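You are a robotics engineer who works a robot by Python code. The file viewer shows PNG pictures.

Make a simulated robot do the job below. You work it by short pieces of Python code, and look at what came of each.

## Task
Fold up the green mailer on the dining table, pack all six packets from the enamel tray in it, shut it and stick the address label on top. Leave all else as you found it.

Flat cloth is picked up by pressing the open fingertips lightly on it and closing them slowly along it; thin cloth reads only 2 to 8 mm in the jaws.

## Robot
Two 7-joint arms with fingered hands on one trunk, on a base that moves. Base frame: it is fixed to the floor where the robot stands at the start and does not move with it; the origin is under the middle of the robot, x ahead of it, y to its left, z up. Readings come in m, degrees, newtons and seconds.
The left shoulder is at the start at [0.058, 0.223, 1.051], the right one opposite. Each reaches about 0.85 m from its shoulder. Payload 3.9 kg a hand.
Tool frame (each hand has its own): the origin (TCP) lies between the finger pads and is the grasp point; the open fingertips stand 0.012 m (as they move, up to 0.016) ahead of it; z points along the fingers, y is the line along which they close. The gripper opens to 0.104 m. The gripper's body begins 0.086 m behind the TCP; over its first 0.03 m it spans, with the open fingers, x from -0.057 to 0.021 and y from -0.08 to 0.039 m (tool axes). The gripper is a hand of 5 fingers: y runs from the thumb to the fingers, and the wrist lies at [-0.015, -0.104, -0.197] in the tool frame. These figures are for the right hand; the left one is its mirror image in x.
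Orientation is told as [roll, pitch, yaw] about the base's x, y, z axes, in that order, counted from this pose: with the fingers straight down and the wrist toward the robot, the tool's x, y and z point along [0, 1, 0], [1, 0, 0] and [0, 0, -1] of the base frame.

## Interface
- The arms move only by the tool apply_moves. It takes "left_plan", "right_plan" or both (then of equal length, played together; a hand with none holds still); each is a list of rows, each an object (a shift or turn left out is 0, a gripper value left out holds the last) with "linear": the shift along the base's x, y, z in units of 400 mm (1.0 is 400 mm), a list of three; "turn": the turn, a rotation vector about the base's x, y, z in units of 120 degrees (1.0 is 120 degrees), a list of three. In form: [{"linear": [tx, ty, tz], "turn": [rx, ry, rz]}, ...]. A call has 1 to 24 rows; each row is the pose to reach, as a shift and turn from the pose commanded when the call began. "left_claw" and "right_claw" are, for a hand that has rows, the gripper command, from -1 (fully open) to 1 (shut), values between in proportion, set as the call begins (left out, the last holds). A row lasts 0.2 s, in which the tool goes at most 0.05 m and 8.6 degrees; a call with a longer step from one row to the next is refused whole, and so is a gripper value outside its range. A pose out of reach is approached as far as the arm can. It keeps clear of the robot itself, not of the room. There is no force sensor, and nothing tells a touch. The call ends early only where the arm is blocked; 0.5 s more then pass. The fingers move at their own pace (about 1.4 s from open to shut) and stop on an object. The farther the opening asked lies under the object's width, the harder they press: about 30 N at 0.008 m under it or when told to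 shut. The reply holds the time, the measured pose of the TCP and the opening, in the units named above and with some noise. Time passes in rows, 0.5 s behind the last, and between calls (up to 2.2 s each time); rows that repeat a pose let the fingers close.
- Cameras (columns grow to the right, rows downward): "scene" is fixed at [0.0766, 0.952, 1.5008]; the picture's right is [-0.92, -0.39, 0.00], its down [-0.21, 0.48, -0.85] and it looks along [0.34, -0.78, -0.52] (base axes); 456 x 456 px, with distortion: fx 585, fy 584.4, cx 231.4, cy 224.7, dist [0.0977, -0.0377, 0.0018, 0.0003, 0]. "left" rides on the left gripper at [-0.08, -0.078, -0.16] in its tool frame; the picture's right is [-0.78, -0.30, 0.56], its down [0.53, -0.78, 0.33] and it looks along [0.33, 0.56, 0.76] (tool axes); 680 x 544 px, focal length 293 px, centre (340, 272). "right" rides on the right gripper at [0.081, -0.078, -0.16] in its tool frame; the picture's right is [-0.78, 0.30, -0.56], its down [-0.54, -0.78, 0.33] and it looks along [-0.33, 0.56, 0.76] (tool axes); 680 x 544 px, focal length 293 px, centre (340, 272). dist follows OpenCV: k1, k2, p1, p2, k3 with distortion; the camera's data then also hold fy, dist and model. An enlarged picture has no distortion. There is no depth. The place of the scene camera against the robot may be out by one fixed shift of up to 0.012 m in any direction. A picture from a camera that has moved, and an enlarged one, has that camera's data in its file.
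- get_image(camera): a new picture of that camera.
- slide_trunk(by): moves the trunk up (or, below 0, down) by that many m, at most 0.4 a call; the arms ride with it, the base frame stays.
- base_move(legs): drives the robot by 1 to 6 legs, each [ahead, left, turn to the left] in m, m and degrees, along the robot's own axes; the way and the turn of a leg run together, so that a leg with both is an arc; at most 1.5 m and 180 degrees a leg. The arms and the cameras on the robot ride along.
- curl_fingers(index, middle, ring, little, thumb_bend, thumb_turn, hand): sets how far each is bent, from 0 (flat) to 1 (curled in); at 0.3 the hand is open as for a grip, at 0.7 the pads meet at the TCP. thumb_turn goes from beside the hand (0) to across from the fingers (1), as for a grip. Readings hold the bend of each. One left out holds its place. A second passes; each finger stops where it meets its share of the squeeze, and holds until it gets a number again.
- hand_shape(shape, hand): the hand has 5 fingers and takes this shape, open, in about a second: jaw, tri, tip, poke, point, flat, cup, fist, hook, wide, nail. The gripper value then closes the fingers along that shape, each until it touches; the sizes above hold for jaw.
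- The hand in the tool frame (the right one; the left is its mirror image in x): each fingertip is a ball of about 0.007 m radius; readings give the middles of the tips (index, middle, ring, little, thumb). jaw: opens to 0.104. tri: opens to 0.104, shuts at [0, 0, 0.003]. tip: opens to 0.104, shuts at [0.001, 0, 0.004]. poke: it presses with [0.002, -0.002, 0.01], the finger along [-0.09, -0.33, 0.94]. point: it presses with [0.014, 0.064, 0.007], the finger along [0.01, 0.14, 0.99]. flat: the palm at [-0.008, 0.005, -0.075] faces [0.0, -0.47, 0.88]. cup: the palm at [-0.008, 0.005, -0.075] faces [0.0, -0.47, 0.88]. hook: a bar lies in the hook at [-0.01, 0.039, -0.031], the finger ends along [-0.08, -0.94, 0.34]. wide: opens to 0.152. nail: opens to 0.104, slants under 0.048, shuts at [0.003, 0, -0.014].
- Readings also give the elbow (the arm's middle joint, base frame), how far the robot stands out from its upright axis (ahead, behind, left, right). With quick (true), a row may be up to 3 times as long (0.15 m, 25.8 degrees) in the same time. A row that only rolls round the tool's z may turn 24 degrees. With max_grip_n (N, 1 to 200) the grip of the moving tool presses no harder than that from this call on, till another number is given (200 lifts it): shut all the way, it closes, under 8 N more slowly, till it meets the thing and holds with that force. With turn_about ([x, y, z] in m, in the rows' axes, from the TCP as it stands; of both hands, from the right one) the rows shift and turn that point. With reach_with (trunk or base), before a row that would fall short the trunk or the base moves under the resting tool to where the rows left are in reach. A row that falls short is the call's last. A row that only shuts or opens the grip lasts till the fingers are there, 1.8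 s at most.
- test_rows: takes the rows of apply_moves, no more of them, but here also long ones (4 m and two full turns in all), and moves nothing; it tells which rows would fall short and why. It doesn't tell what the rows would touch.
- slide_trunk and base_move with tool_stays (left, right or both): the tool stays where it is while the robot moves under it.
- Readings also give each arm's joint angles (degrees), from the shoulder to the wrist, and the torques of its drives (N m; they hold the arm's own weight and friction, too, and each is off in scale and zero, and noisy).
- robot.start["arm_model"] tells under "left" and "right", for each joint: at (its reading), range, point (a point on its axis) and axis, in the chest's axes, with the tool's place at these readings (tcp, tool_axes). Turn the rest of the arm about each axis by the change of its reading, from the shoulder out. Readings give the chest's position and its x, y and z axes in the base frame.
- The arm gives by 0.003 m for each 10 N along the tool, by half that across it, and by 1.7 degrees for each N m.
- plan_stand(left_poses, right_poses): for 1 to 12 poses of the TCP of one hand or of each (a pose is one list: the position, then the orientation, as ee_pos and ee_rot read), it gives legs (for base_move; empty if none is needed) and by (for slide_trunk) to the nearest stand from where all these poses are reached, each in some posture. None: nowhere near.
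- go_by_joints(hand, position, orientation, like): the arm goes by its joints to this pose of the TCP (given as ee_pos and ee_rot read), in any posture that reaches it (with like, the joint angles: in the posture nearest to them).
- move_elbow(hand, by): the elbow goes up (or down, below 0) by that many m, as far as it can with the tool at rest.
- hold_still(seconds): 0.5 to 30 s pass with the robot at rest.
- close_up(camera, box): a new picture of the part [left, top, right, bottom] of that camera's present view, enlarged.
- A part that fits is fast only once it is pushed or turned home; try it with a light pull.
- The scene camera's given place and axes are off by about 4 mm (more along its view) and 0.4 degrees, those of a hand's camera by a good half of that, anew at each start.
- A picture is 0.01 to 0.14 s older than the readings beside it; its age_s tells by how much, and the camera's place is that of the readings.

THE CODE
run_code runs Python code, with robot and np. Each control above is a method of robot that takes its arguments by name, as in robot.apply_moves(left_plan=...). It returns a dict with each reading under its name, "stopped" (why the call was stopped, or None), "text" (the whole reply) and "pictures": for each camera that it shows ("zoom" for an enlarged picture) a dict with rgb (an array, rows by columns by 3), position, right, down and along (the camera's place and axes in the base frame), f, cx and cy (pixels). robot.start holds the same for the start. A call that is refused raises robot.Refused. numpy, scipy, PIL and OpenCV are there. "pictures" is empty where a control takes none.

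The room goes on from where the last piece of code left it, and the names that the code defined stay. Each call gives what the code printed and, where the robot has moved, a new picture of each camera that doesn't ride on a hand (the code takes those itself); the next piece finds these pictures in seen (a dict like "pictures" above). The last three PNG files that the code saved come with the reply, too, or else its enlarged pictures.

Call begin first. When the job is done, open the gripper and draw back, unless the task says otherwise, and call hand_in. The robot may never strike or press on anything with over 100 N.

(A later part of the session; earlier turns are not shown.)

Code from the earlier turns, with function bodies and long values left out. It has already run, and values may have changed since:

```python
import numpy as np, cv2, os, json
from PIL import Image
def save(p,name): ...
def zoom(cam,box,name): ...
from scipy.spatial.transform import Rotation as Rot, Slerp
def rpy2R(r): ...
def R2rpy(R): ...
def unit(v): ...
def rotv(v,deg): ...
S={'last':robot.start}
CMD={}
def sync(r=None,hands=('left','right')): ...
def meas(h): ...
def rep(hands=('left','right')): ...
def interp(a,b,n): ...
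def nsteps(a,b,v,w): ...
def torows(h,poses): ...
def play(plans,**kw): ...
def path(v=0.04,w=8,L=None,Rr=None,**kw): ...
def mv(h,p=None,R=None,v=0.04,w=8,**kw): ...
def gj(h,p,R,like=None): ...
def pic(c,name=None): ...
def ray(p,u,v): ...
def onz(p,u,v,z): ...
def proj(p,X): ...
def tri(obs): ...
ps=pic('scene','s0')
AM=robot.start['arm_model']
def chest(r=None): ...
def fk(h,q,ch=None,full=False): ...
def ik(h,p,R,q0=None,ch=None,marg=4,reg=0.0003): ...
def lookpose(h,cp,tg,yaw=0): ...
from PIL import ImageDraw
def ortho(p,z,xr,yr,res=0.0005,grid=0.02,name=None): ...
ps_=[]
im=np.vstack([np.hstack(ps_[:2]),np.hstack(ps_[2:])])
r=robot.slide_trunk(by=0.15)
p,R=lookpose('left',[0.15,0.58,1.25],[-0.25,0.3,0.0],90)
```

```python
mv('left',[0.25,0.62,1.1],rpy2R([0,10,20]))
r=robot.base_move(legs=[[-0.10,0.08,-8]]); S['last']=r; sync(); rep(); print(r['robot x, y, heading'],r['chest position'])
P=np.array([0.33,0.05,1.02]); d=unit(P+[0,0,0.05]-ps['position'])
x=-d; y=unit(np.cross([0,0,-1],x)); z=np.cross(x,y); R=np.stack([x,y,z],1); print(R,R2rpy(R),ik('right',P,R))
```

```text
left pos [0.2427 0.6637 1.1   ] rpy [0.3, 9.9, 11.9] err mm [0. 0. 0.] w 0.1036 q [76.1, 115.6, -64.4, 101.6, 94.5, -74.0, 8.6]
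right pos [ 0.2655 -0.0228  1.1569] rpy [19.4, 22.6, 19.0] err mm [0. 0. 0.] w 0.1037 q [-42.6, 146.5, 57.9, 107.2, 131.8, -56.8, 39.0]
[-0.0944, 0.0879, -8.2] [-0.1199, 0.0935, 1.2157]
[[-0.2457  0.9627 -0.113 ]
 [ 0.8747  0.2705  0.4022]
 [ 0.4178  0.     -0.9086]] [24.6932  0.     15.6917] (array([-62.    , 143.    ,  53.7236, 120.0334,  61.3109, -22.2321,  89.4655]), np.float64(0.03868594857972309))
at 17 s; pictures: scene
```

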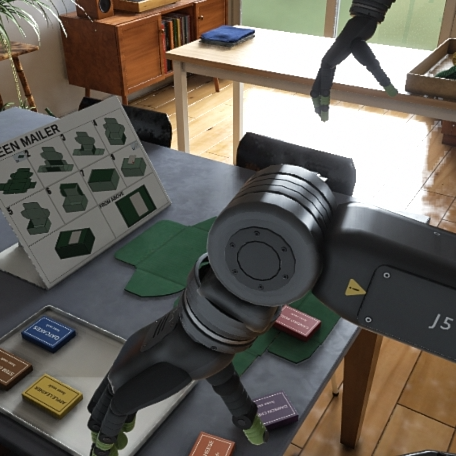

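```python
rng=np.random.default_rng(0)
def margin(h,q):
    lim=np.array(AM[h]['range']); return min((q-lim[:,0]).min(),(lim[:,1]-q).min())
def iks(h,p,R,n=14,show=True,marg=4):
    lim=np.array(AM[h]['range']); out=[]
    for k in range(n):
        q0=lim[:,0]+(lim[:,1]-lim[:,0])*(0.15+0.7*rng.random(7))
        q,e=ik(h,np.array(p,float),R,q0,marg=marg)
        if e<1e-3: out.append((margin(h,q),q,fk(h,q,full=True)[2][3]))
    out.sort(key=lambda t:-t[0])
    if show:
        for m,q,el in out[:6]: print('  ',round(m),np.round(q),'elbow',np.round(el,2))
    return out
print('view');iks('right',P,R);
print('work0');iks('right',[0.38,-0.05,0.79],rpy2R([0,0,-8]));
print('work90');iks('right',[0.38,-0.1,0.79],rpy2R([0,0,82]));
print('work45');iks('right',[0.38,-0.1,0.79],rpy2R([0,0,37]));
print('work-90');iks('right',[0.38,-0.1,0.79],rpy2R([0,0,-98]));
print('work180');iks('right',[0.38,-0.1,0.79],rpy2R([0,0,172]));
```

```text
view
   30 [ 103.   34. -109.  114. -114.   38. -101.] elbow [ 0.13 -0.34  1.27]
   30 [ 100.   35. -105.  114. -114.   40. -103.] elbow [ 0.13 -0.34  1.26]
   30 [ 51.  23. -46. 114.  52. -82.  50.] elbow [ 0.11 -0.28  1.03]
   30 [ 63.  31. -61. 114.  58. -70.  58.] elbow [ 0.12 -0.32  1.09]
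   30 [  71.   34.  -72.  114. -119.   63. -117.] elbow [ 0.13 -0.34  1.13]
   30 [  63.   31.  -61.  114. -122.   70. -122.] elbow [ 0.12 -0.32  1.09]
work0
   44 [ 51.  27. -79.  94.  19. -71.  73.] elbow [ 0.1  -0.29  1.03]
   39 [ 29.  16. -48.  94.   5. -76.  48.] elbow [ 0.04 -0.23  0.94]
   37 [ 27.  14. -44.  94.   3. -76.  45.] elbow [ 0.03 -0.22  0.94]
   36 [  74.   25. -111.   94.   30.  -62.   96.] elbow [ 0.16 -0.29  1.12]
   19 [ 16.  -4. -21.  94. -11. -75.  21.] elbow [-0.01 -0.12  0.91]
   12 [  70.   26. -104.   94. -152.   64.  -89.] elbow [ 0.14 -0.3   1.1 ]
work90
   55 [ 65.  32. -87.  66. -69.  53. 108.] elbow [ 0.12 -0.32  1.09]
   54 [ 61.  31. -80.  66. -74.  57. 109.] elbow [ 0.11 -0.32  1.08]
   48 [ 50.  28. -59.  66.  89. -67. -69.] elbow [ 0.1  -0.3   1.03]
   46 [ 49.  27. -55.  66.  86. -69. -69.] elbow [ 0.09 -0.3   1.02]
   37 [  76.   30. -110.   66.  -48.   44.  100.] elbow [ 0.14 -0.32  1.14]
   34 [  40.   19.  -34.   66. -110.   81.  108.] elbow [ 0.08 -0.26  0.99]
work45
   56 [ 54.  39. -78.  88.  59. -41.   6.] elbow [ 0.07 -0.35  1.06]
   43 [ 26.  20. -28.  88.  42. -67. -21.] elbow [ 0.02 -0.26  0.94]
   41 [  73.   39. -106.   88.   62.  -27.   20.] elbow [ 0.11 -0.36  1.13]
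   39 [  74.   38. -108.   88.   62.  -26.   21.] elbow [ 0.11 -0.35  1.14]
   25 [ 20.   2.  -5.  88.  27. -79. -39.] elbow [ 0.01 -0.16  0.91]
   6 [  94.   27. -141.   88.   36.   -8.   70.] elbow [ 0.16 -0.31  1.22]
work-90
   18 [  74.    6. -108.   62.   66.  -97.  152.] elbow [ 0.19 -0.19  1.12]
   5 [ 34. -18. -13.  62. 136. 108. -79.] elbow [ 0.08 -0.06  0.97]
   4 [  33.  -19.  -11.   62.  -46. -107.  100.] elbow [ 0.08 -0.05  0.97]
   4 [  33.  -19.  -11.   62.  -46. -107.  100.] elbow [ 0.08 -0.05  0.97]
   4 [  33.  -19.  -11.   62.  -46. -107.  100.] elbow [ 0.08 -0.05  0.97]
   4 [  33.  -19.  -11.   62.  -46. -107.  100.] elbow [ 0.08 -0.05  0.97]
work180
at 17 s; pictures: none, as the robot has not moved
```

```python
gj('right',P,R,like=[55,26,-52,114,54,-78,53]); 
mv('left',[0.1,0.66,1.1],rpy2R([0,20,40])); rep()
def shape(h,s):
    r=robot.hand_shape(shape=s,hand=h); S['last']=r; return r
def claw(h,val,n=1,**kw):
    play({h:[CMD[h]]*n},**{h+'_claw':val},**kw); return S['last']
def curl(h,**kw):
    r=robot.curl_fingers(hand=h,**kw); S['last']=r; return r
def handview(h,cam='scene',half=0.13,cen=(0,-0.01,-0.075),grid=True):
    p,R=meas(h); pc=pic(cam); c=proj(pc,p+R@np.array(cen))[0]; dist=np.linalg.norm(p-pc['position']); s=half*pc['f']/dist
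    H,W=pc['rgb'].shape[:2]
    b=[int(max(0,c[0]-s)),int(max(0,c[1]-s)),int(min(W,c[0]+s)),int(min(H,c[1]+s))]
    z=robot.close_up(camera=cam,box=b)['pictures']['zoom']
    res=half*2/600; ys=cen[1]+half-np.arange(600)*res; zs=cen[2]-half+np.arange(600)*res
    Y,Z=np.meshgrid(ys,zs); Pw=p+np.stack([np.zeros(Y.size),Y.ravel(),Z.ravel()],1)@R.T
    uv=proj(z,Pw).astype(np.float32).reshape(600,600,2)
    im=cv2.remap(z['rgb'],uv[...,0],uv[...,1],cv2.INTER_CUBIC); im=(255*(im/255.)**0.65).astype(np.uint8)
    I=Image.fromarray(im); d=ImageDraw.Draw(I,'RGBA'); g=0.02 if half>0.06 else 0.01
    for y in np.arange(-0.2,0.2,g):
        u=(cen[1]+half-y)/res; d.line([(u,0),(u,600)],fill=(255,0,0,60)); d.text((u+1,1),'%d'%round(y*1000),fill=(255,0,0))
    for zz in np.arange(-0.3,0.1,g):
        v=(zz-cen[2]+half)/res; d.line([(0,v),(600,v)],fill=(255,0,0,60)); d.text((1,v),'%d'%round(zz*1000),fill=(255,0,0))
    for t in S['last'][h+'_fingertips']:
        u=(cen[1]+half-t[1])/res; v=(t[2]-cen[2]+half)/res; rr=0.007/res; d.ellipse([u-rr,v-rr,u+rr,v+rr],outline=(0,0,255))
    return np.array(I)
ims=[]
for s in ['jaw','nail','flat','point']:
    r=shape('right',s); print(s,r['right_bend'],r['right_fingertips']); ims.append(handview('right'))
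Image.fromarray(np.vstack([np.hstack(ims[:2]),np.hstack(ims[2:])])).save('h.png')
```

```text
Traceback (most recent call last):
  File "code13", line 2, in <module>
    gj('right',P,R,like=[55,26,-52,114,54,-78,53]);
    ~~^^^^^^^^^^^^^^^^^^^^^^^^^^^^^^^^^^^^^^^^^^^^
  File "code4", line 58, in gj
    r=robot.go_by_joints(hand=h,position=[float(x) for x in p],orientation=R2rpy(R).tolist(),**kw); S['last']=r
Refused: it found no way there; nothing moved
at 17 s; pictures: scene
```

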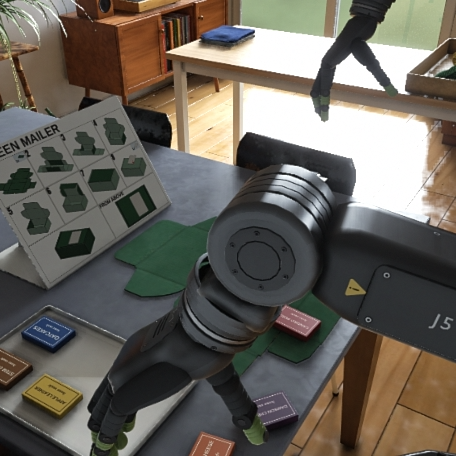

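```python
mv('left',[0.1,0.66,1.1],rpy2R([0,20,40]))
mv('right',[0.42,-0.3,1.08],rpy2R([0,-10,0])); rep(); print(S['last']['right_elbow'])
r=robot.move_elbow(hand='right',by=-0.25); S['last']=r; rep(['right']); print(S['last']['right_elbow'])
```

```text
left pos [0.1    0.6593 1.1004] rpy [-0.3, 20.4, 40.1] err mm [ 0.  -0.7  0.4] w 0.1036 q [74.9, 135.9, -66.9, 113.1, 97.3, -81.4, 28.9]
right pos [ 0.4208 -0.2997  1.0796] rpy [0.1, -10.0, 0.0] err mm [ 0.8  0.3 -0.4] w 0.1037 q [-46.7, 126.6, 38.1, 99.6, 78.9, -31.6, 45.3]
[0.0136, -0.4128, 1.3408]
right pos [ 0.4206 -0.3     1.0792] rpy [0.0, -10.0, 0.0] err mm [ 0.6  0.  -0.8] w 0.1037 q [-66.9, 118.4, 67.0, 99.6, 71.8, -45.1, 40.0]
[0.0091, -0.4344, 1.2763]
at 22 s; pictures: scene
```

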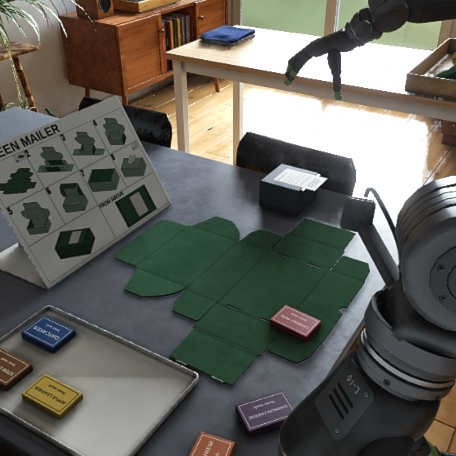

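```python
p=np.array([0.36,-0.5,1.1]);Rr_=rpy2R([0,-10,0])
mv('right',p,Rr_); rep(['right'])
o=iks('right',p,Rr_)
try:
    q,e=ik('right',p,Rr_,[55,70,-50,100,70,-60,30]); print(q,e)
    gj('right',p,Rr_,like=q)
except robot.Refused as e: print(e)
rep(['right'])
```

```text
right pos [ 0.3581 -0.5009  1.0982] rpy [0.1, -10.0, 0.0] err mm [-1.9 -0.9 -1.8] w 0.1037 q [-49.4, 104.9, 49.9, 79.2, 107.7, -44.1, -11.1]
   56 [ 74.  75. -57.  78.  89. -59.  -8.] elbow [-0.06 -0.46  1.2 ]
   55 [ 70.  75. -52.  78.  87. -60.  -8.] elbow [-0.06 -0.46  1.19]
   52 [103.  77. -95.  78.  98. -51.  -9.] elbow [-0.07 -0.46  1.23]
   41 [ 50.  64. -17.  78.  73. -74. -11.] elbow [-0.03 -0.44  1.13]
   37 [ 48.  59.  -8.  78.  67. -78. -13.] elbow [-0.02 -0.43  1.12]
   25 [ 48.  47.   8.  78.  53. -90. -19.] elbow [ 0.02 -0.4   1.08]
[ 63.3356  72.7317 -41.5567  78.4165  84.0609 -63.2051  -8.7123] 9.063060253837579e-07
right pos [ 0.3598 -0.5006  1.1006] rpy [-0.2, -10.2, 0.0] err mm [-0.2 -0.6  0.6] w 0.1037 q [-67.6, 102.6, 79.1, 79.4, 98.6, -53.4, -8.2]
at 29 s; pictures: scene
```

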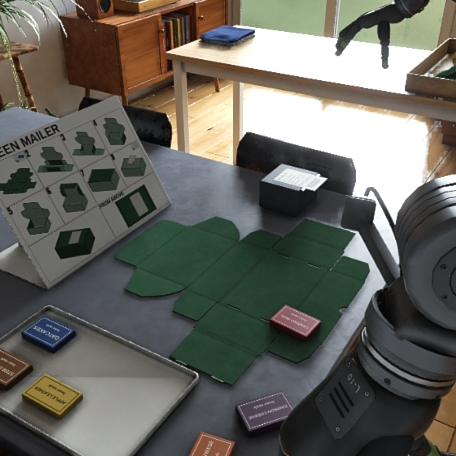

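```python
print(S['last']['text'][:300])
r=robot.move_elbow(hand='right',by=0.12); S['last']=r; rep(['right']); print(S['last']['right_elbow'])
mv('right',[0.25,-0.42,1.15],rpy2R([0,-10,0])); rep(['right']); print(S['last']['right_elbow'])
```

```text
time_s: 29.3
left_ee_pos: [0.1001, 0.6599, 1.1005]
left_ee_rot: [-0.1, 20.3, 40.0]
left_width: 0.1036
left_shape: jaw
left_bend: [0.3, 0.3, 0.3, 0.3, 0.3, 0.97]
left_fingertips: [[-0.0058, 0.0571, 0.0023], [0.011, 0.0587, 0.0043], [0.0273, 0.0599, -0.0007], [0.0433, 0.0572, -0.019], [0.0001, -0.0592
right pos [ 0.3613 -0.4982  1.0996] rpy [-0.2, -10.2, 0.0] err mm [ 1.3  1.8 -0.4] w 0.1037 q [-23.9, 121.5, 6.3, 79.4, 143.4, -31.0, -27.8]
[-0.0598, -0.4254, 1.3402]
right pos [ 0.2477 -0.419   1.1455] rpy [0.0, -10.0, -0.1] err mm [-2.3  1.  -4.5] w 0.1037 q [15.5, 129.5, -22.7, 110.5, 134.6, -27.5, -12.3]
[-0.1744, -0.3859, 1.3942]
at 33 s; pictures: scene
```

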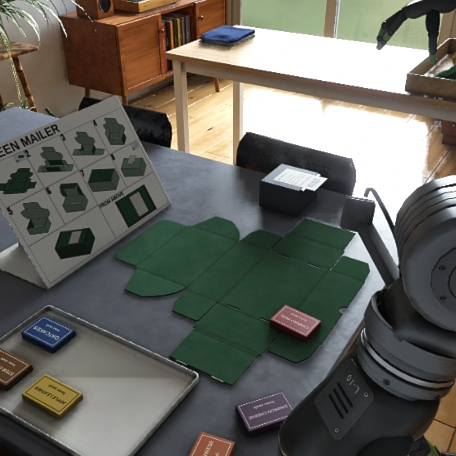

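```python
def elbow(h,by):
    r=robot.move_elbow(hand=h,by=by); S['last']=r; print(h,r[h+'_joint angles'],r[h+'_elbow'])
elbow('right',-0.25)
mv('right',[0.40,-0.3,1.05],rpy2R([0,-10,0])); rep(['right']); print(S['last']['right_elbow'])
```

```text
right [58.4, 97.3, -35.7, 110.3, 94.6, -62.1, 9.2] [-0.1728, -0.4581, 1.2244]
right pos [ 0.399  -0.3006  1.0494] rpy [-0.1, -10.0, 0.0] err mm [-1.  -0.6 -0.6] w 0.1037 q [59.7, 59.8, -41.9, 105.3, 57.8, -70.7, 27.7]
[0.0037, -0.4334, 1.1134]
at 38 s; pictures: scene
```

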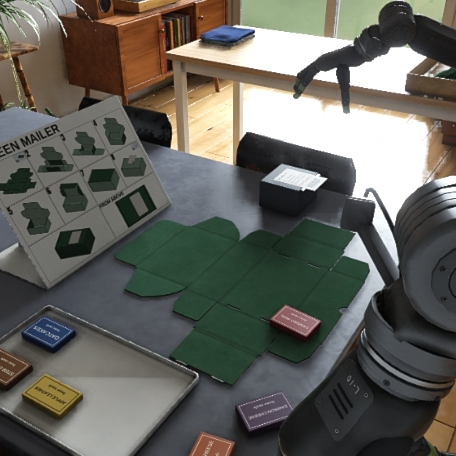

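```python
mv('right',P,R); rep()
def shape(h,s):
    r=robot.hand_shape(shape=s,hand=h); S['last']=r; return r
def claw(h,val,n=1,**kw):
    play({h:[CMD[h]]*n},**{h+'_claw':val},**kw); return S['last']
def curl(h,**kw):
    r=robot.curl_fingers(hand=h,**kw); S['last']=r; return r
def handview(h,cam='scene',half=0.13,cen=(0,-0.01,-0.075),grid=True):
    p,R=meas(h); pc=pic(cam); c=proj(pc,p+R@np.array(cen))[0]; dist=np.linalg.norm(p-pc['position']); s=half*pc['f']/dist
    H,W=pc['rgb'].shape[:2]
    b=[int(max(0,c[0]-s)),int(max(0,c[1]-s)),int(min(W,c[0]+s)),int(min(H,c[1]+s))]
    z=robot.close_up(camera=cam,box=b)['pictures']['zoom']
    res=half*2/600; ys=cen[1]+half-np.arange(600)*res; zs=cen[2]-half+np.arange(600)*res
    Y,Z=np.meshgrid(ys,zs); Pw=p+np.stack([np.zeros(Y.size),Y.ravel(),Z.ravel()],1)@R.T
    uv=proj(z,Pw).astype(np.float32).reshape(600,600,2)
    im=cv2.remap(z['rgb'],uv[...,0],uv[...,1],cv2.INTER_CUBIC); im=(255*(im/255.)**0.65).astype(np.uint8)
    I=Image.fromarray(im); d=ImageDraw.Draw(I,'RGBA'); g=0.02 if half>0.06 else 0.01
    for y in np.arange(-0.2,0.2,g):
        u=(cen[1]+half-y)/res; d.line([(u,0),(u,600)],fill=(255,0,0,60)); d.text((u+1,1),'%d'%round(y*1000),fill=(255,0,0))
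    for zz in np.arange(-0.3,0.1,g):
        v=(zz-cen[2]+half)/res; d.line([(0,v),(600,v)],fill=(255,0,0,60)); d.text((1,v),'%d'%round(zz*1000),fill=(255,0,0))
    for t in S['last'][h+'_fingertips']:
        u=(cen[1]+half-t[1])/res; v=(t[2]-cen[2]+half)/res; rr=0.007/res; d.ellipse([u-rr,v-rr,u+rr,v+rr],outline=(0,0,255))
    return np.array(I)
def sheet(ims,name,cols=2):
    H=max(i.shape[0] for i in ims);W=max(i.shape[1] for i in ims); rows=(len(ims)+cols-1)//cols
    o=np.zeros((rows*H,cols*W,3),np.uint8)
    for k,i in enumerate(ims): o[(k//cols)*H:(k//cols)*H+i.shape[0],(k%cols)*W:(k%cols)*W+i.shape[1]]=i
    Image.fromarray(o).save(name+'.png')
ims=[]
for s in ['jaw','nail','flat','point']:
    r=shape('right',s); print(s,r['right_bend'],r['right_fingertips']); ims.append(handview('right'))
sheet(ims,'h')
```

```text
left pos [0.0999 0.6616 1.0996] rpy [-0.3, 20.3, 39.9] err mm [-0.1  1.6 -0.4] w 0.1036 q [71.3, 137.5, -62.5, 111.9, 101.2, -81.7, 27.6]
right pos [0.3267 0.0496 1.0186] rpy [24.5, 0.0, 15.5] err mm [-3.3 -0.4 -1.4] w 0.1037 q [60.0, 27.2, -52.9, 116.2, 56.3, -78.9, 56.8]
jaw [0.3, 0.3, 0.3, 0.3, 0.3, 0.97] [[0.0063, 0.0581, 0.003], [-0.0108, 0.0588, 0.0047], [-0.0275, 0.0594, -0.0007], [-0.0436, 0.0572, -0.019], [0.0, -0.0585, 0.0011]]
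nail [0.31, 0.92, 0.93, 0.93, 0.3, 0.97] [[0.0014, 0.058, 0.0034], [-0.0093, -0.0036, -0.0456], [-0.0251, -0.0071, -0.0524], [-0.0374, -0.0093, -0.0567], [0.0, -0.0585, 0.0011]]
flat [0.03, 0.05, 0.07, 0.14, 0.33, 0.16] [[0.0106, 0.092, -0.0195], [-0.0119, 0.0993, -0.0129], [-0.0326, 0.0906, -0.0159], [-0.055, 0.0675, -0.0288], [0.0486, 0.0513, -0.0452]]
point [0.27, 0.96, 0.97, 0.96, 0.96, 0.56] [[0.014, 0.0654, -0.0011], [-0.0095, -0.0083, -0.0521], [-0.0257, -0.0094, -0.0586], [-0.0381, -0.0091, -0.0606], [0.0194, 0.0326, -0.0268]]
at 44 s; pictures: scene, h.png
```

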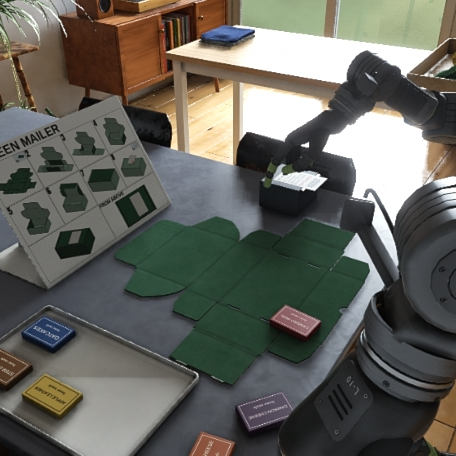

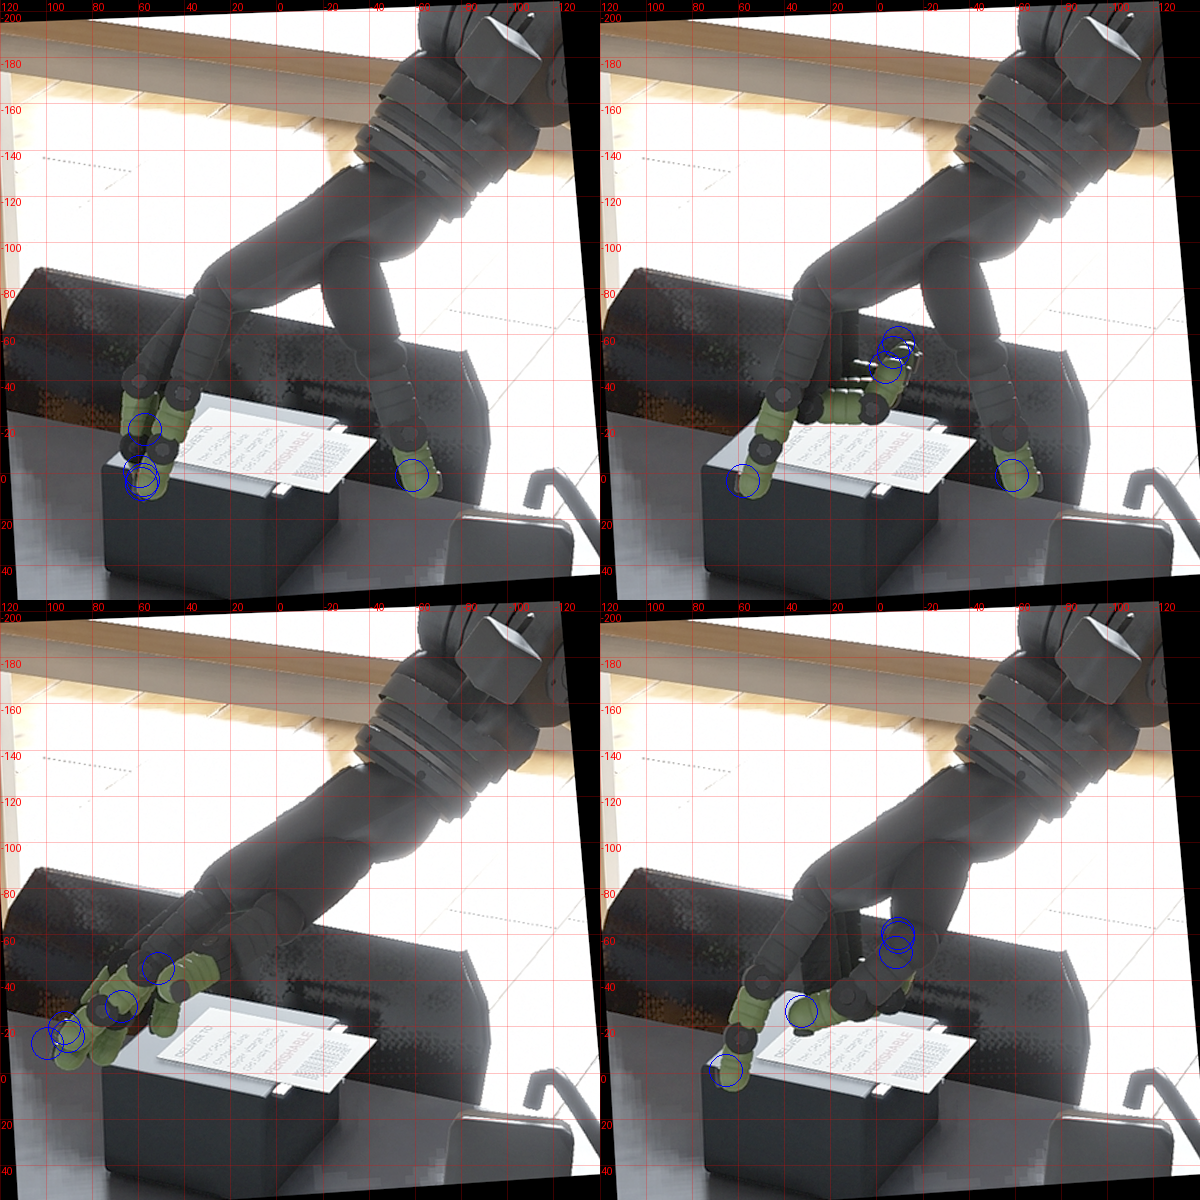

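```python
def wv(w): return float(np.clip(1-2*w/0.104,-1,1))
shape('right','nail'); ims=[]
for w in [0.06,0.04,0.02,0.0]:
    r=claw('right',wv(w),n=5); print(w,r['right_width'],r['right_bend'],r['right_fingertips']); ims.append(handview('right',half=0.055,cen=(0,0,-0.025)))
sheet(ims,'h1'); ims=[]
for s in ['poke','hook','fist','jaw']:
    r=shape('right',s); 
    if s=='jaw': r=claw('right',wv(0.004),n=8)
    print(s,r['right_bend'],r['right_fingertips']); ims.append(handview('right',half=0.08,cen=(0,0.01,-0.05)))
sheet(ims,'h2')
```

```text
0.06 0.06 [0.51, 0.93, 0.95, 0.96, 0.38, 1.0] [[0.0, 0.0364, -0.0051], [-0.0094, -0.0045, -0.047], [-0.025, -0.0076, -0.0547], [-0.0355, -0.009, -0.062], [0.0002, -0.038, -0.0066]]
0.04 0.0405 [0.65, 0.93, 0.95, 0.96, 0.43, 1.0] [[0.0024, 0.0264, -0.0143], [-0.0094, -0.0045, -0.047], [-0.0254, -0.0066, -0.055], [-0.0355, -0.009, -0.062], [0.0022, -0.0282, -0.0153]]
0.02 0.0201 [0.72, 0.93, 0.95, 0.96, 0.5, 1.0] [[0.0035, 0.0169, -0.0137], [-0.0094, -0.0045, -0.047], [-0.0259, -0.0068, -0.0552], [-0.036, -0.0077, -0.0625], [0.0019, -0.0178, -0.0155]]
0.0 0.0 [0.77, 0.98, 0.99, 1.0, 0.5, 1.0] [[0.004, 0.0027, -0.0135], [-0.0088, -0.0041, -0.0538], [-0.0247, -0.0072, -0.0616], [-0.0356, -0.0069, -0.0672], [0.003, -0.0072, -0.0149]]
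poke [0.68, 0.9, 0.93, 0.93, 1.0, 0.92] [[0.0021, 0.0044, 0.0037], [-0.0088, -0.0027, -0.0413], [-0.0252, -0.0074, -0.052], [-0.0392, -0.0087, -0.0573], [0.0117, -0.0001, -0.0373]]
hook [0.58, 0.51, 0.55, 0.6, 0.78, 0.12] [[0.0081, 0.0343, -0.016], [-0.011, 0.0376, -0.0104], [-0.0296, 0.0343, -0.0141], [-0.0476, 0.0272, -0.0277], [0.0486, 0.0493, -0.0428]]
fist [0.98, 0.99, 0.97, 0.96, 0.9, 0.64] [[0.0053, -0.0057, -0.0531], [-0.0091, -0.0074, -0.0561], [-0.0247, -0.0103, -0.0586], [-0.0378, -0.0107, -0.0617], [0.0209, 0.0211, -0.0208]]
jaw [0.42, 0.69, 0.64, 0.64, 0.68, 1.0] [[0.0061, 0.0443, 0.0046], [-0.0106, 0.0091, 0.0034], [-0.0265, 0.0145, -0.0008], [-0.0432, 0.0184, -0.0118], [-0.0001, -0.0107, 0.0033]]
at 67 s; pictures: scene, h1.png, h2.png
```

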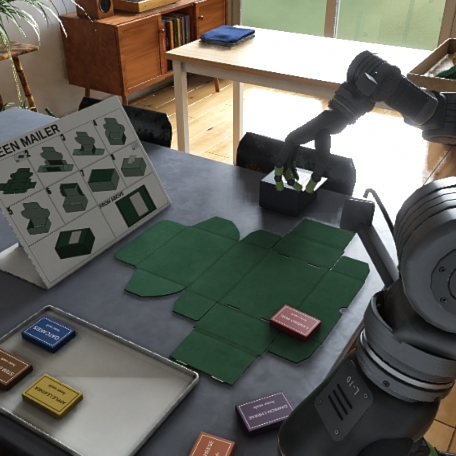

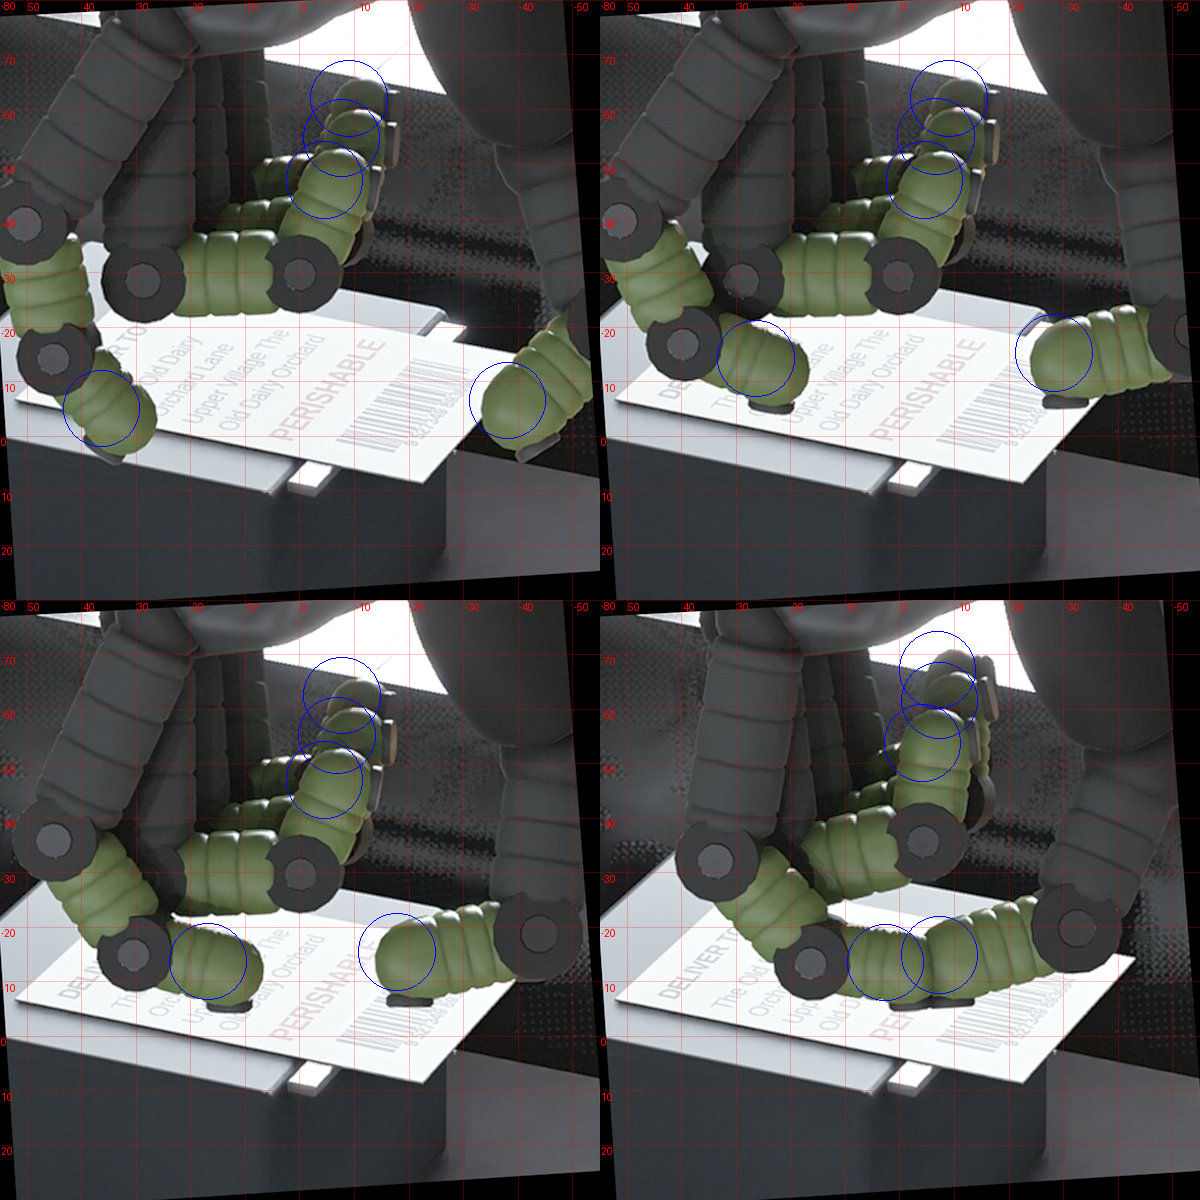

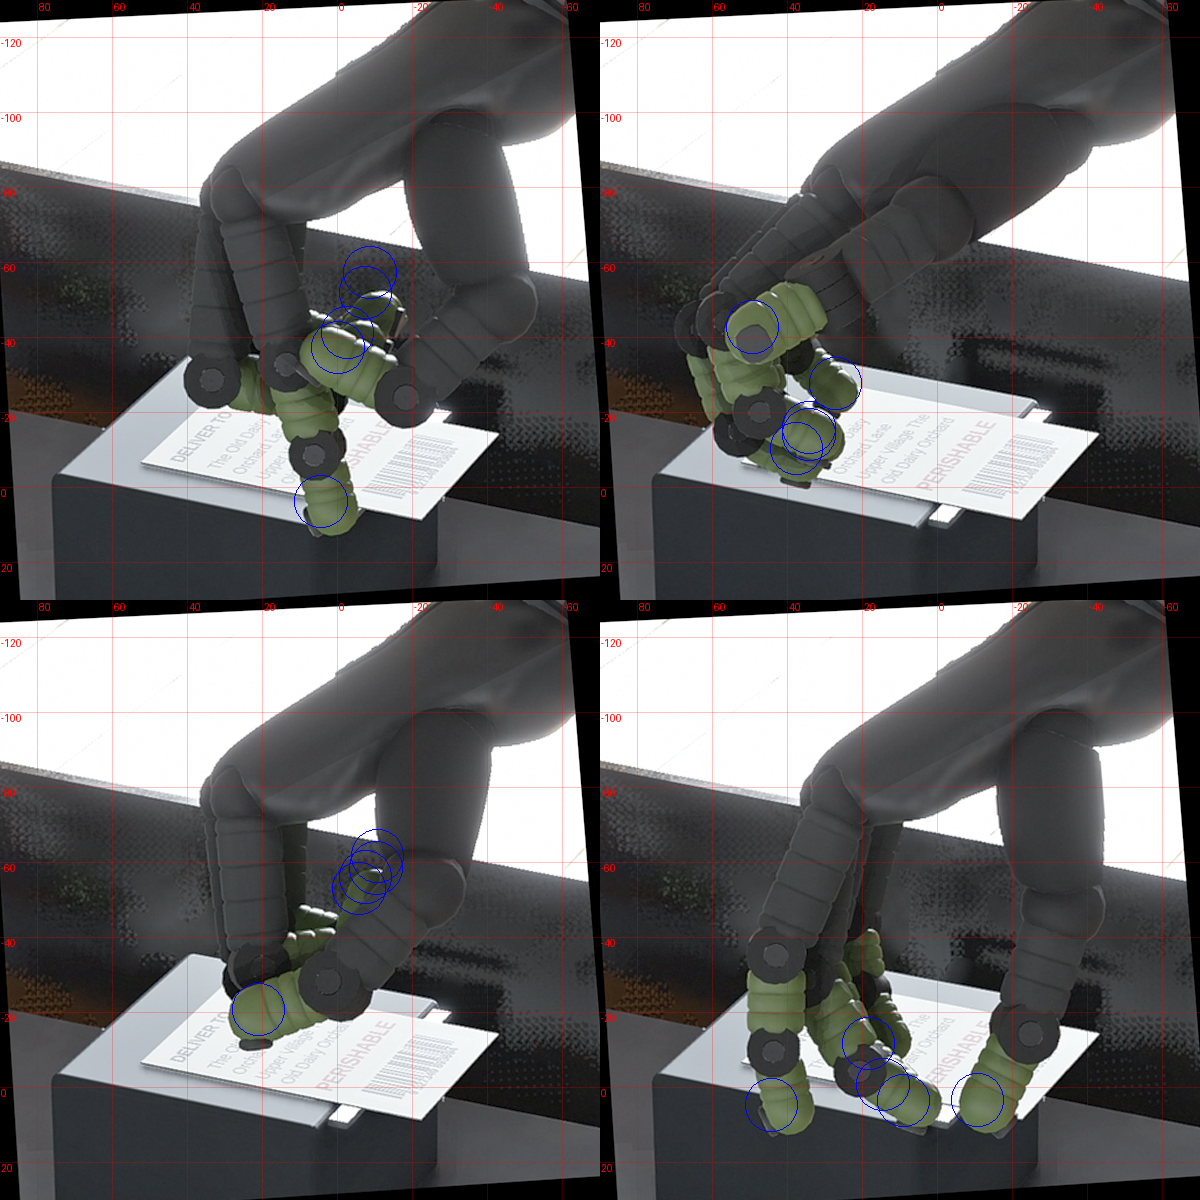

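```python
shape('right','jaw'); claw('right',-1,n=3)
pL,RL=lookpose('left',[0.30,0.22,1.12],[0.40,0.22,0.765],-8)
pR,RR=lookpose('right',[0.30,-0.14,1.12],[0.42,-0.12,0.765],-8)
print(pL,R2rpy(RL),pR,R2rpy(RR))
mv('right',pR,RR); mv('left',pL,RL); rep(); 
l2=pic('left','l2'); r2=pic('right','r2')
```

```text
[0.3222 0.2398 0.9271] [-18.5484  18.9447 -15.201 ] [ 0.3286 -0.1427  0.9266] [25.2009 15.2022  5.0376]
left pos [0.319  0.2353 0.929 ] rpy [-18.8, 19.2, -15.4] err mm [-3.2 -4.5  1.9] w 0.1036 q [63.4, 65.9, -67.7, 120.0, 75.9, -68.3, 54.1]
right pos [ 0.331  -0.1466  0.9285] rpy [25.1, 15.3, 5.1] err mm [ 2.4 -3.9  1.9] w 0.1017 q [49.4, 49.6, -46.3, 105.5, 73.1, -74.2, 40.6]
at 76 s; pictures: scene, l2.png, r2.png
```

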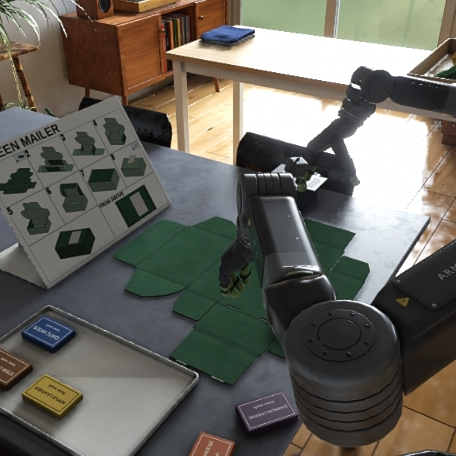

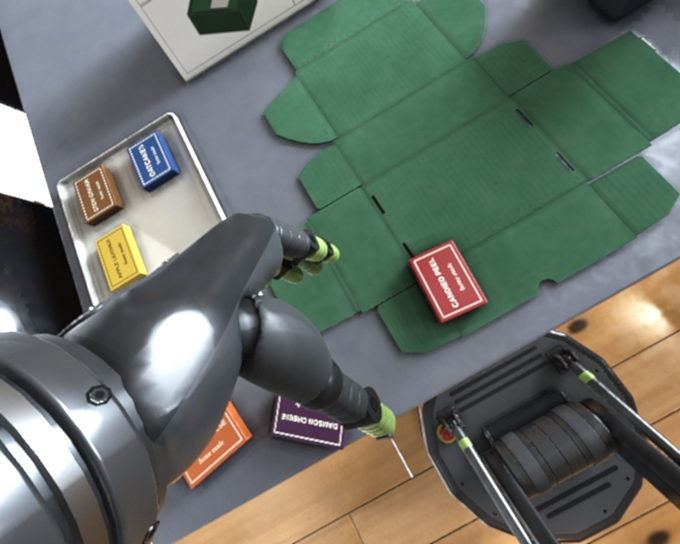

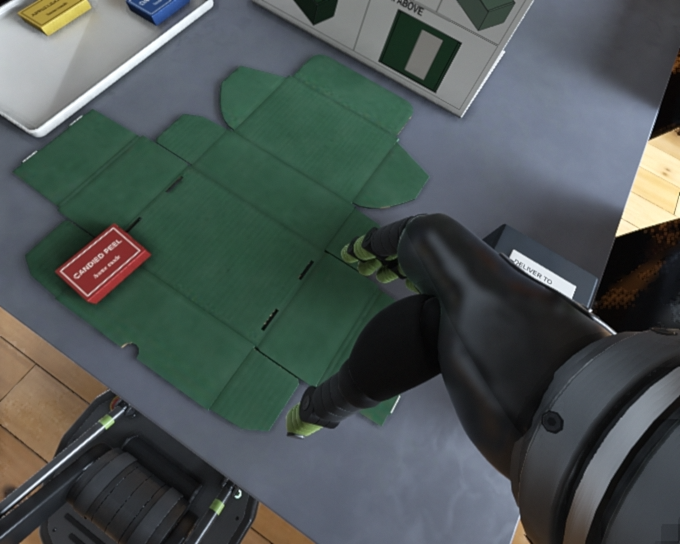

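```python
def hold(s=0.5):
    r=robot.hold_still(seconds=s); S['last']=r; return r
def avg(n=4):
    A={h:[] for h in ('left','right')}; T={h:[] for h in A}; Q={h:[] for h in A}
    for i in range(n):
        r=hold(0.5)
        for h in A: A[h].append(r[h+'_ee_pos']); T[h].append(r[h+'_joint torques']); Q[h].append(r[h+'_ee_rot'])
    return {h:(np.mean(A[h],0),np.std(A[h],0),np.mean(T[h],0),np.std(T[h],0),np.mean(Q[h],0)) for h in A}
a=avg(8)
for h in a: print(h,(a[h][0]-CMD[h][0])*1000,a[h][1]*1000,a[h][2],a[h][3],a[h][4]-R2rpy(CMD[h][1]))
l2=pic('left','l2'); r2=pic('right','r2')
FR={'O':np.array([0.381,0.028,0.765]),'a':-8.2}
def RF(): return rotv([0,0,1],FR['a'])
def W(x,y=None,z=None):
    v=np.array(x if y is None else [x,y,z],float); return FR['O']+v/1000@RF().T
def Lc(p): return np.round((np.array(p)-FR['O'])@RF()*1000,1)
def RW(roll=0,pitch=0,yaw=0): return RF()@rpy2R([roll,pitch,yaw])
def orthoL(p,z,xr,yr,res=0.5,grid=20,name=None,gamma=0.8):
    xs=np.arange(xr[1],xr[0],-res); ys=np.arange(yr[1],yr[0],-res)
    Y,X=np.meshgrid(ys,xs); P=W(np.stack([X.ravel(),Y.ravel(),np.full(X.size,z)],1))
    uv=proj(p,P).astype(np.float32).reshape(X.shape+(2,))
    im=cv2.remap(p['rgb'],uv[...,0],uv[...,1],cv2.INTER_CUBIC); im=(255*(im/255.)**gamma).astype(np.uint8)
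    if grid:
        I=Image.fromarray(im); d=ImageDraw.Draw(I,'RGBA')
        for x in np.arange(np.ceil(xr[0]/grid)*grid,xr[1],grid):
            v=(xr[1]-x)/res; d.line([(0,v),(im.shape[1],v)],fill=(255,255,0,40)); d.text((2,v-10),'%d'%x,fill=(255,255,0))
        for y in np.arange(np.ceil(yr[0]/grid)*grid,yr[1],grid):
            u=(yr[1]-y)/res; d.line([(u,0),(u,im.shape[0])],fill=(255,255,0,40)); d.text((u+2,2),'%d'%y,fill=(255,255,0))
        im=np.array(I)
    if name: Image.fromarray(im).save(name+'.png')
    return im
orthoL(l2,3,(-200,400),(-320,320),name='o1');orthoL(r2,3,(-200,400),(-320,320),name='o2');
```

```text
left [-3.2387 -4.4344  1.8778] [0.     0.0433 0.0331] [10.335   3.245   7.5587  1.3175 -0.1725  0.5888 -0.0563] [0.2696 0.282  0.2624 0.2661 0.0455 0.0428 0.035 ] [-0.2516  0.2553 -0.199 ]
right [ 2.3922 -3.8381  1.9412] [0. 0. 0.] [11.2862  5.1362  6.505   2.0637  0.1025  0.7475 -0.0037] [0.0598 0.1209 0.1267 0.1612 0.0083 0.0109 0.0099] [-0.1009  0.0978  0.0624]
at 80 s; pictures: scene, r2.png, o1.png, o2.png
```

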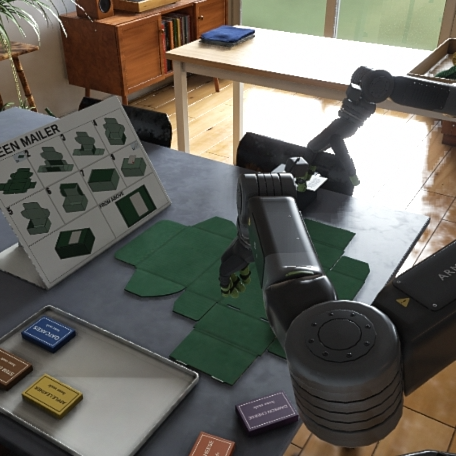

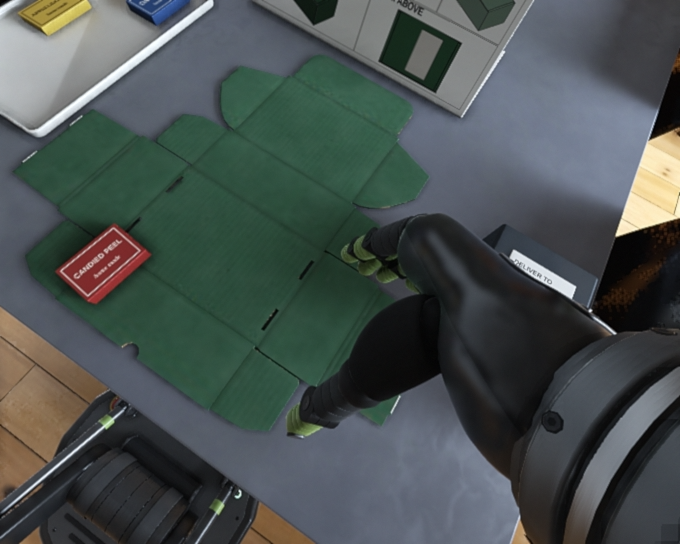

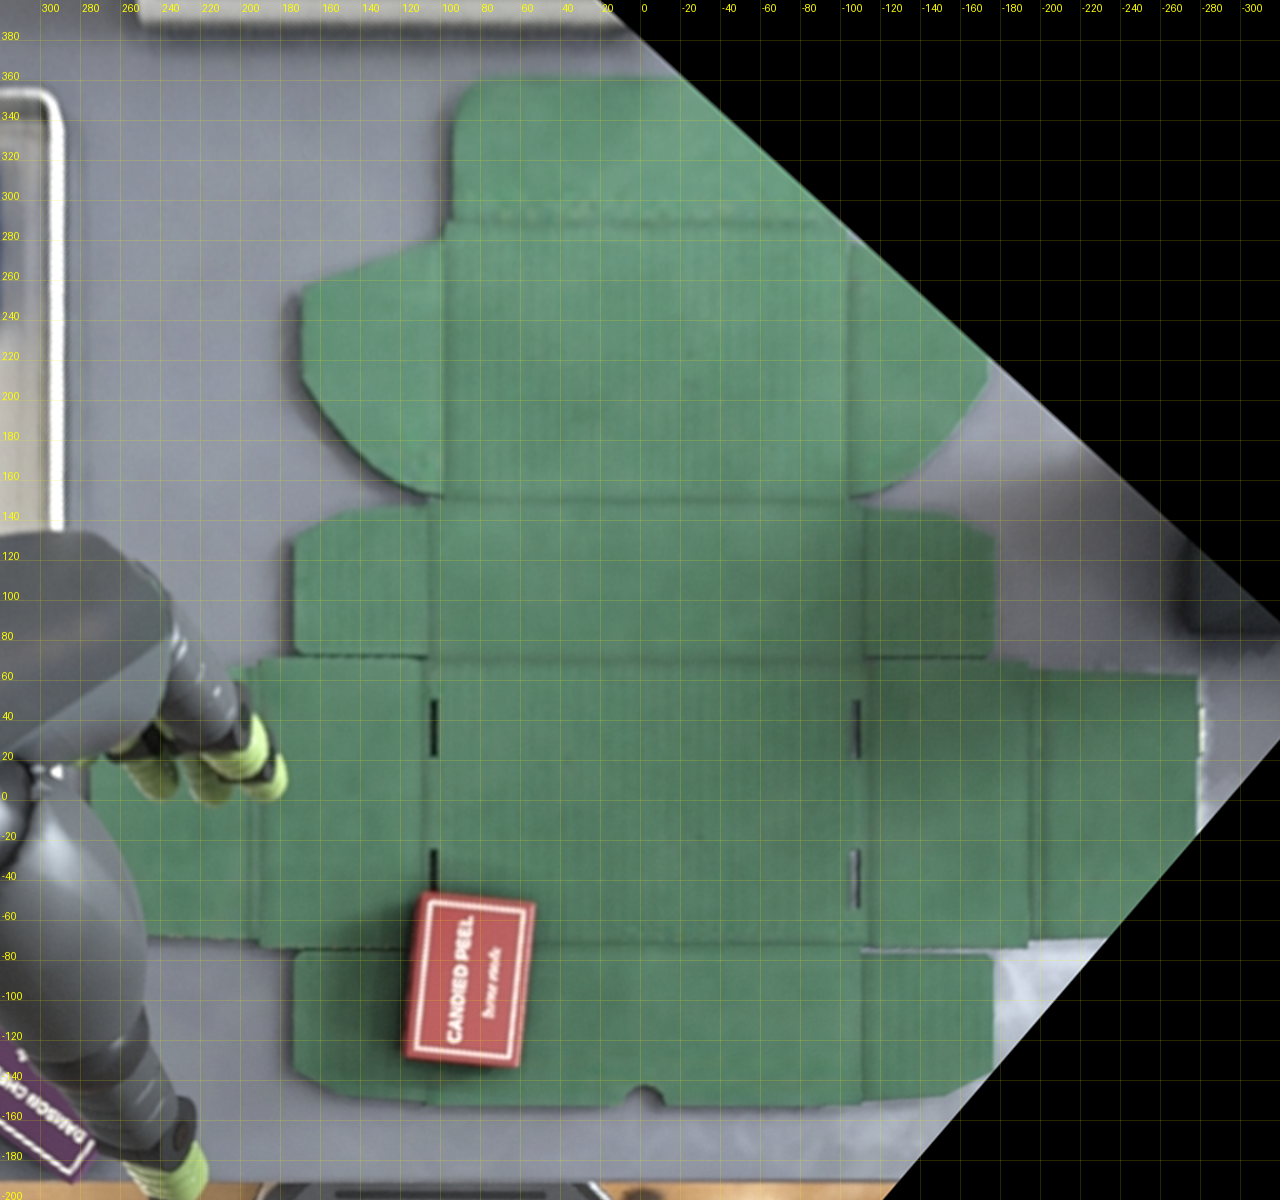

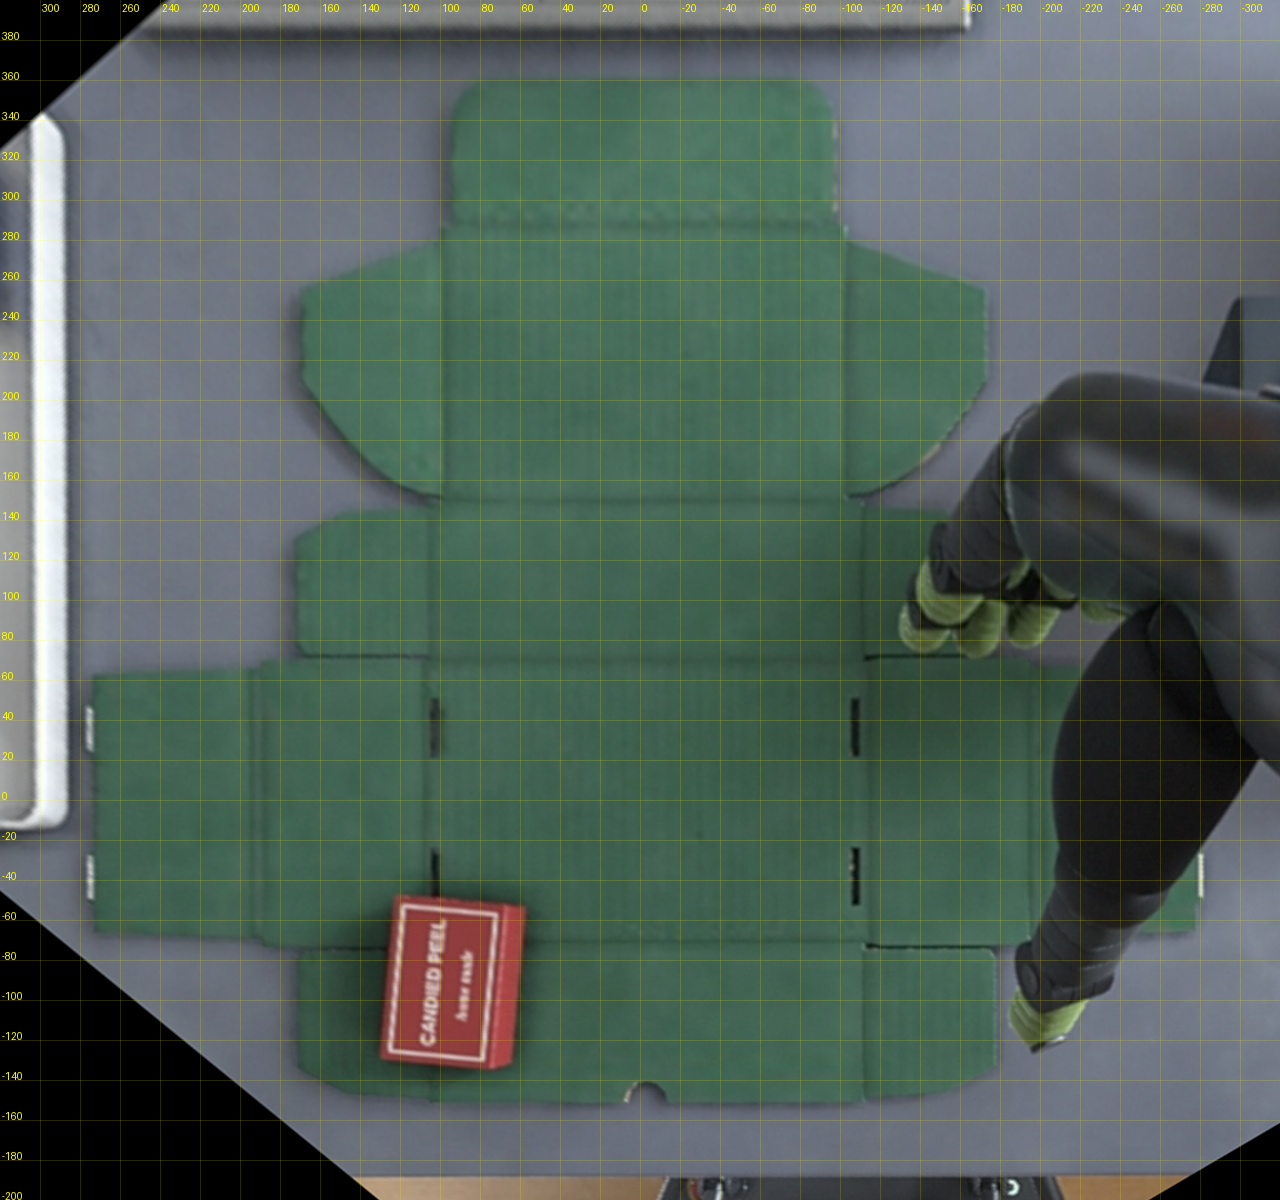

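```python
FR['O']=W(0,-2,0); sync()
def tips(h,r=None):
    r=r or S['last']; p=np.array(r[h+'_ee_pos']); R=rpy2R(r[h+'_ee_rot']); return Lc(p+np.array(r[h+'_fingertips'])@R.T)
def jac(h,q=None,at=None):
    q=np.array(q if q is not None else S['last'][h+'_joint angles'],float); p0,R0_=fk(h,q); J=[]
    for i in range(7):
        dq=q.copy(); dq[i]+=0.01; p,R=fk(h,dq); J.append(np.r_[p-p0,Rot.from_matrix(R@R0_.T).as_rotvec()]/np.radians(0.01))
    return np.array(J).T
def tq(h): return np.array(S['last'][h+'_joint torques'])
def force(h,t0):
    J=jac(h)[:3]; w=np.array([1,1,1,1,4,4,4.]); F=np.linalg.lstsq((J*w).T,-(tq(h)-t0)*w,rcond=None)[0]; return np.round(F@RF(),1)
def Lrpy(R): return np.round(R2rpy(RF().T@R),1)
def st(*hands):
    r=S['last']
    for h in hands or ('left','right'):
        p,R=meas(h)
        print(h[0].upper(),'tcp',Lc(p),'rpy',Lrpy(R),'err',np.round((p-CMD[h][0])@RF()*1000,1),'w',r[h+'_width'],'bend',r[h+'_bend'],'q',np.round(r[h+'_joint angles']).astype(int))
shape('right','poke')
mv('right',W(-130,-240,60),RW(0,0,0)); st('right'); 
mv('right',W(-130,-240,22),v=0.02); st('right'); sync(hands=['right']); t0=tq('right')
for z in np.arange(20,3,-1.5):
    mv('right',W(-130,-240,z)); F=force('right',t0); print(z,Lc(meas('right')[0]),tips('right')[0],S['last']['right_bend'][0],F)
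    if F[2]>4: break
mv('right',W(-130,-240,40))
```

```text
R tcp [-132.3 -236.6   60.7] rpy [ 0.3 -0.1  0. ] err [-2.3  3.4  0.7] w 0.0 bend [0.71, 0.93, 0.95, 0.96, 1.0, 1.0] q [ 24  63 -55 134  18 -72  69]
R tcp [-132.9 -236.7   20.6] rpy [ 0.3 -0.1  0. ] err [-2.9  3.3 -1.4] w 0.0 bend [0.71, 0.93, 0.95, 0.96, 1.0, 1.0] q [ 20  60 -57 129  12 -68  70]
20.0 [-129.7 -239.5   20.6] [-129.4 -236.8   18. ] 0.71 [ 1.2  0.4 -1.9]
18.5 [-130.8 -240.1   18.9] [-130.5 -237.4   16.3] 0.71 [ 0.2  0.1 -0.4]
17.0 [-130.4 -240.6   17.5] [-130.1 -237.9   14.9] 0.71 [ 0.1  0.  -0.5]
15.5 [-130.3 -239.9   15.4] [-130.  -237.1   12.8] 0.71 [ 0.9  0.5 -1.3]
14.0 [-130.  -240.2   14.3] [-129.7 -237.5   11.7] 0.71 [-0.1 -0.1  0.2]
12.5 [-128.9 -239.3   12.4] [-128.6 -236.5    9.8] 0.71 [ 0.3  0.1 -0.3]
11.0 [-130.5 -239.4   10.2] [-130.2 -236.7    7.6] 0.71 [ 0.  -0.1 -0.2]
9.5 [-130.5 -240.    10.5] [-130.2 -237.3    7.9] 0.71 [ 0.  -0.  -0.5]
8.0 [-129.2 -240.5    7.7] [-128.9 -237.8    5.1] 0.71 [ 0.4 -0.  -0.5]
6.5 [-130.1 -238.8    6. ] [-129.8 -236.1    3.4] 0.71 [ 1.2  0.3 -1.9]
5.0 [-129.7 -239.     5.5] [-130.8 -235.9    2.3] 0.71 [ 2.2 -0.2  0. ]
3.5 [-128.7 -239.     5.1] [-130.1 -237.1    2.5] 0.71 [1.3 0.2 2.9]
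at 92 s; pictures: scene
```

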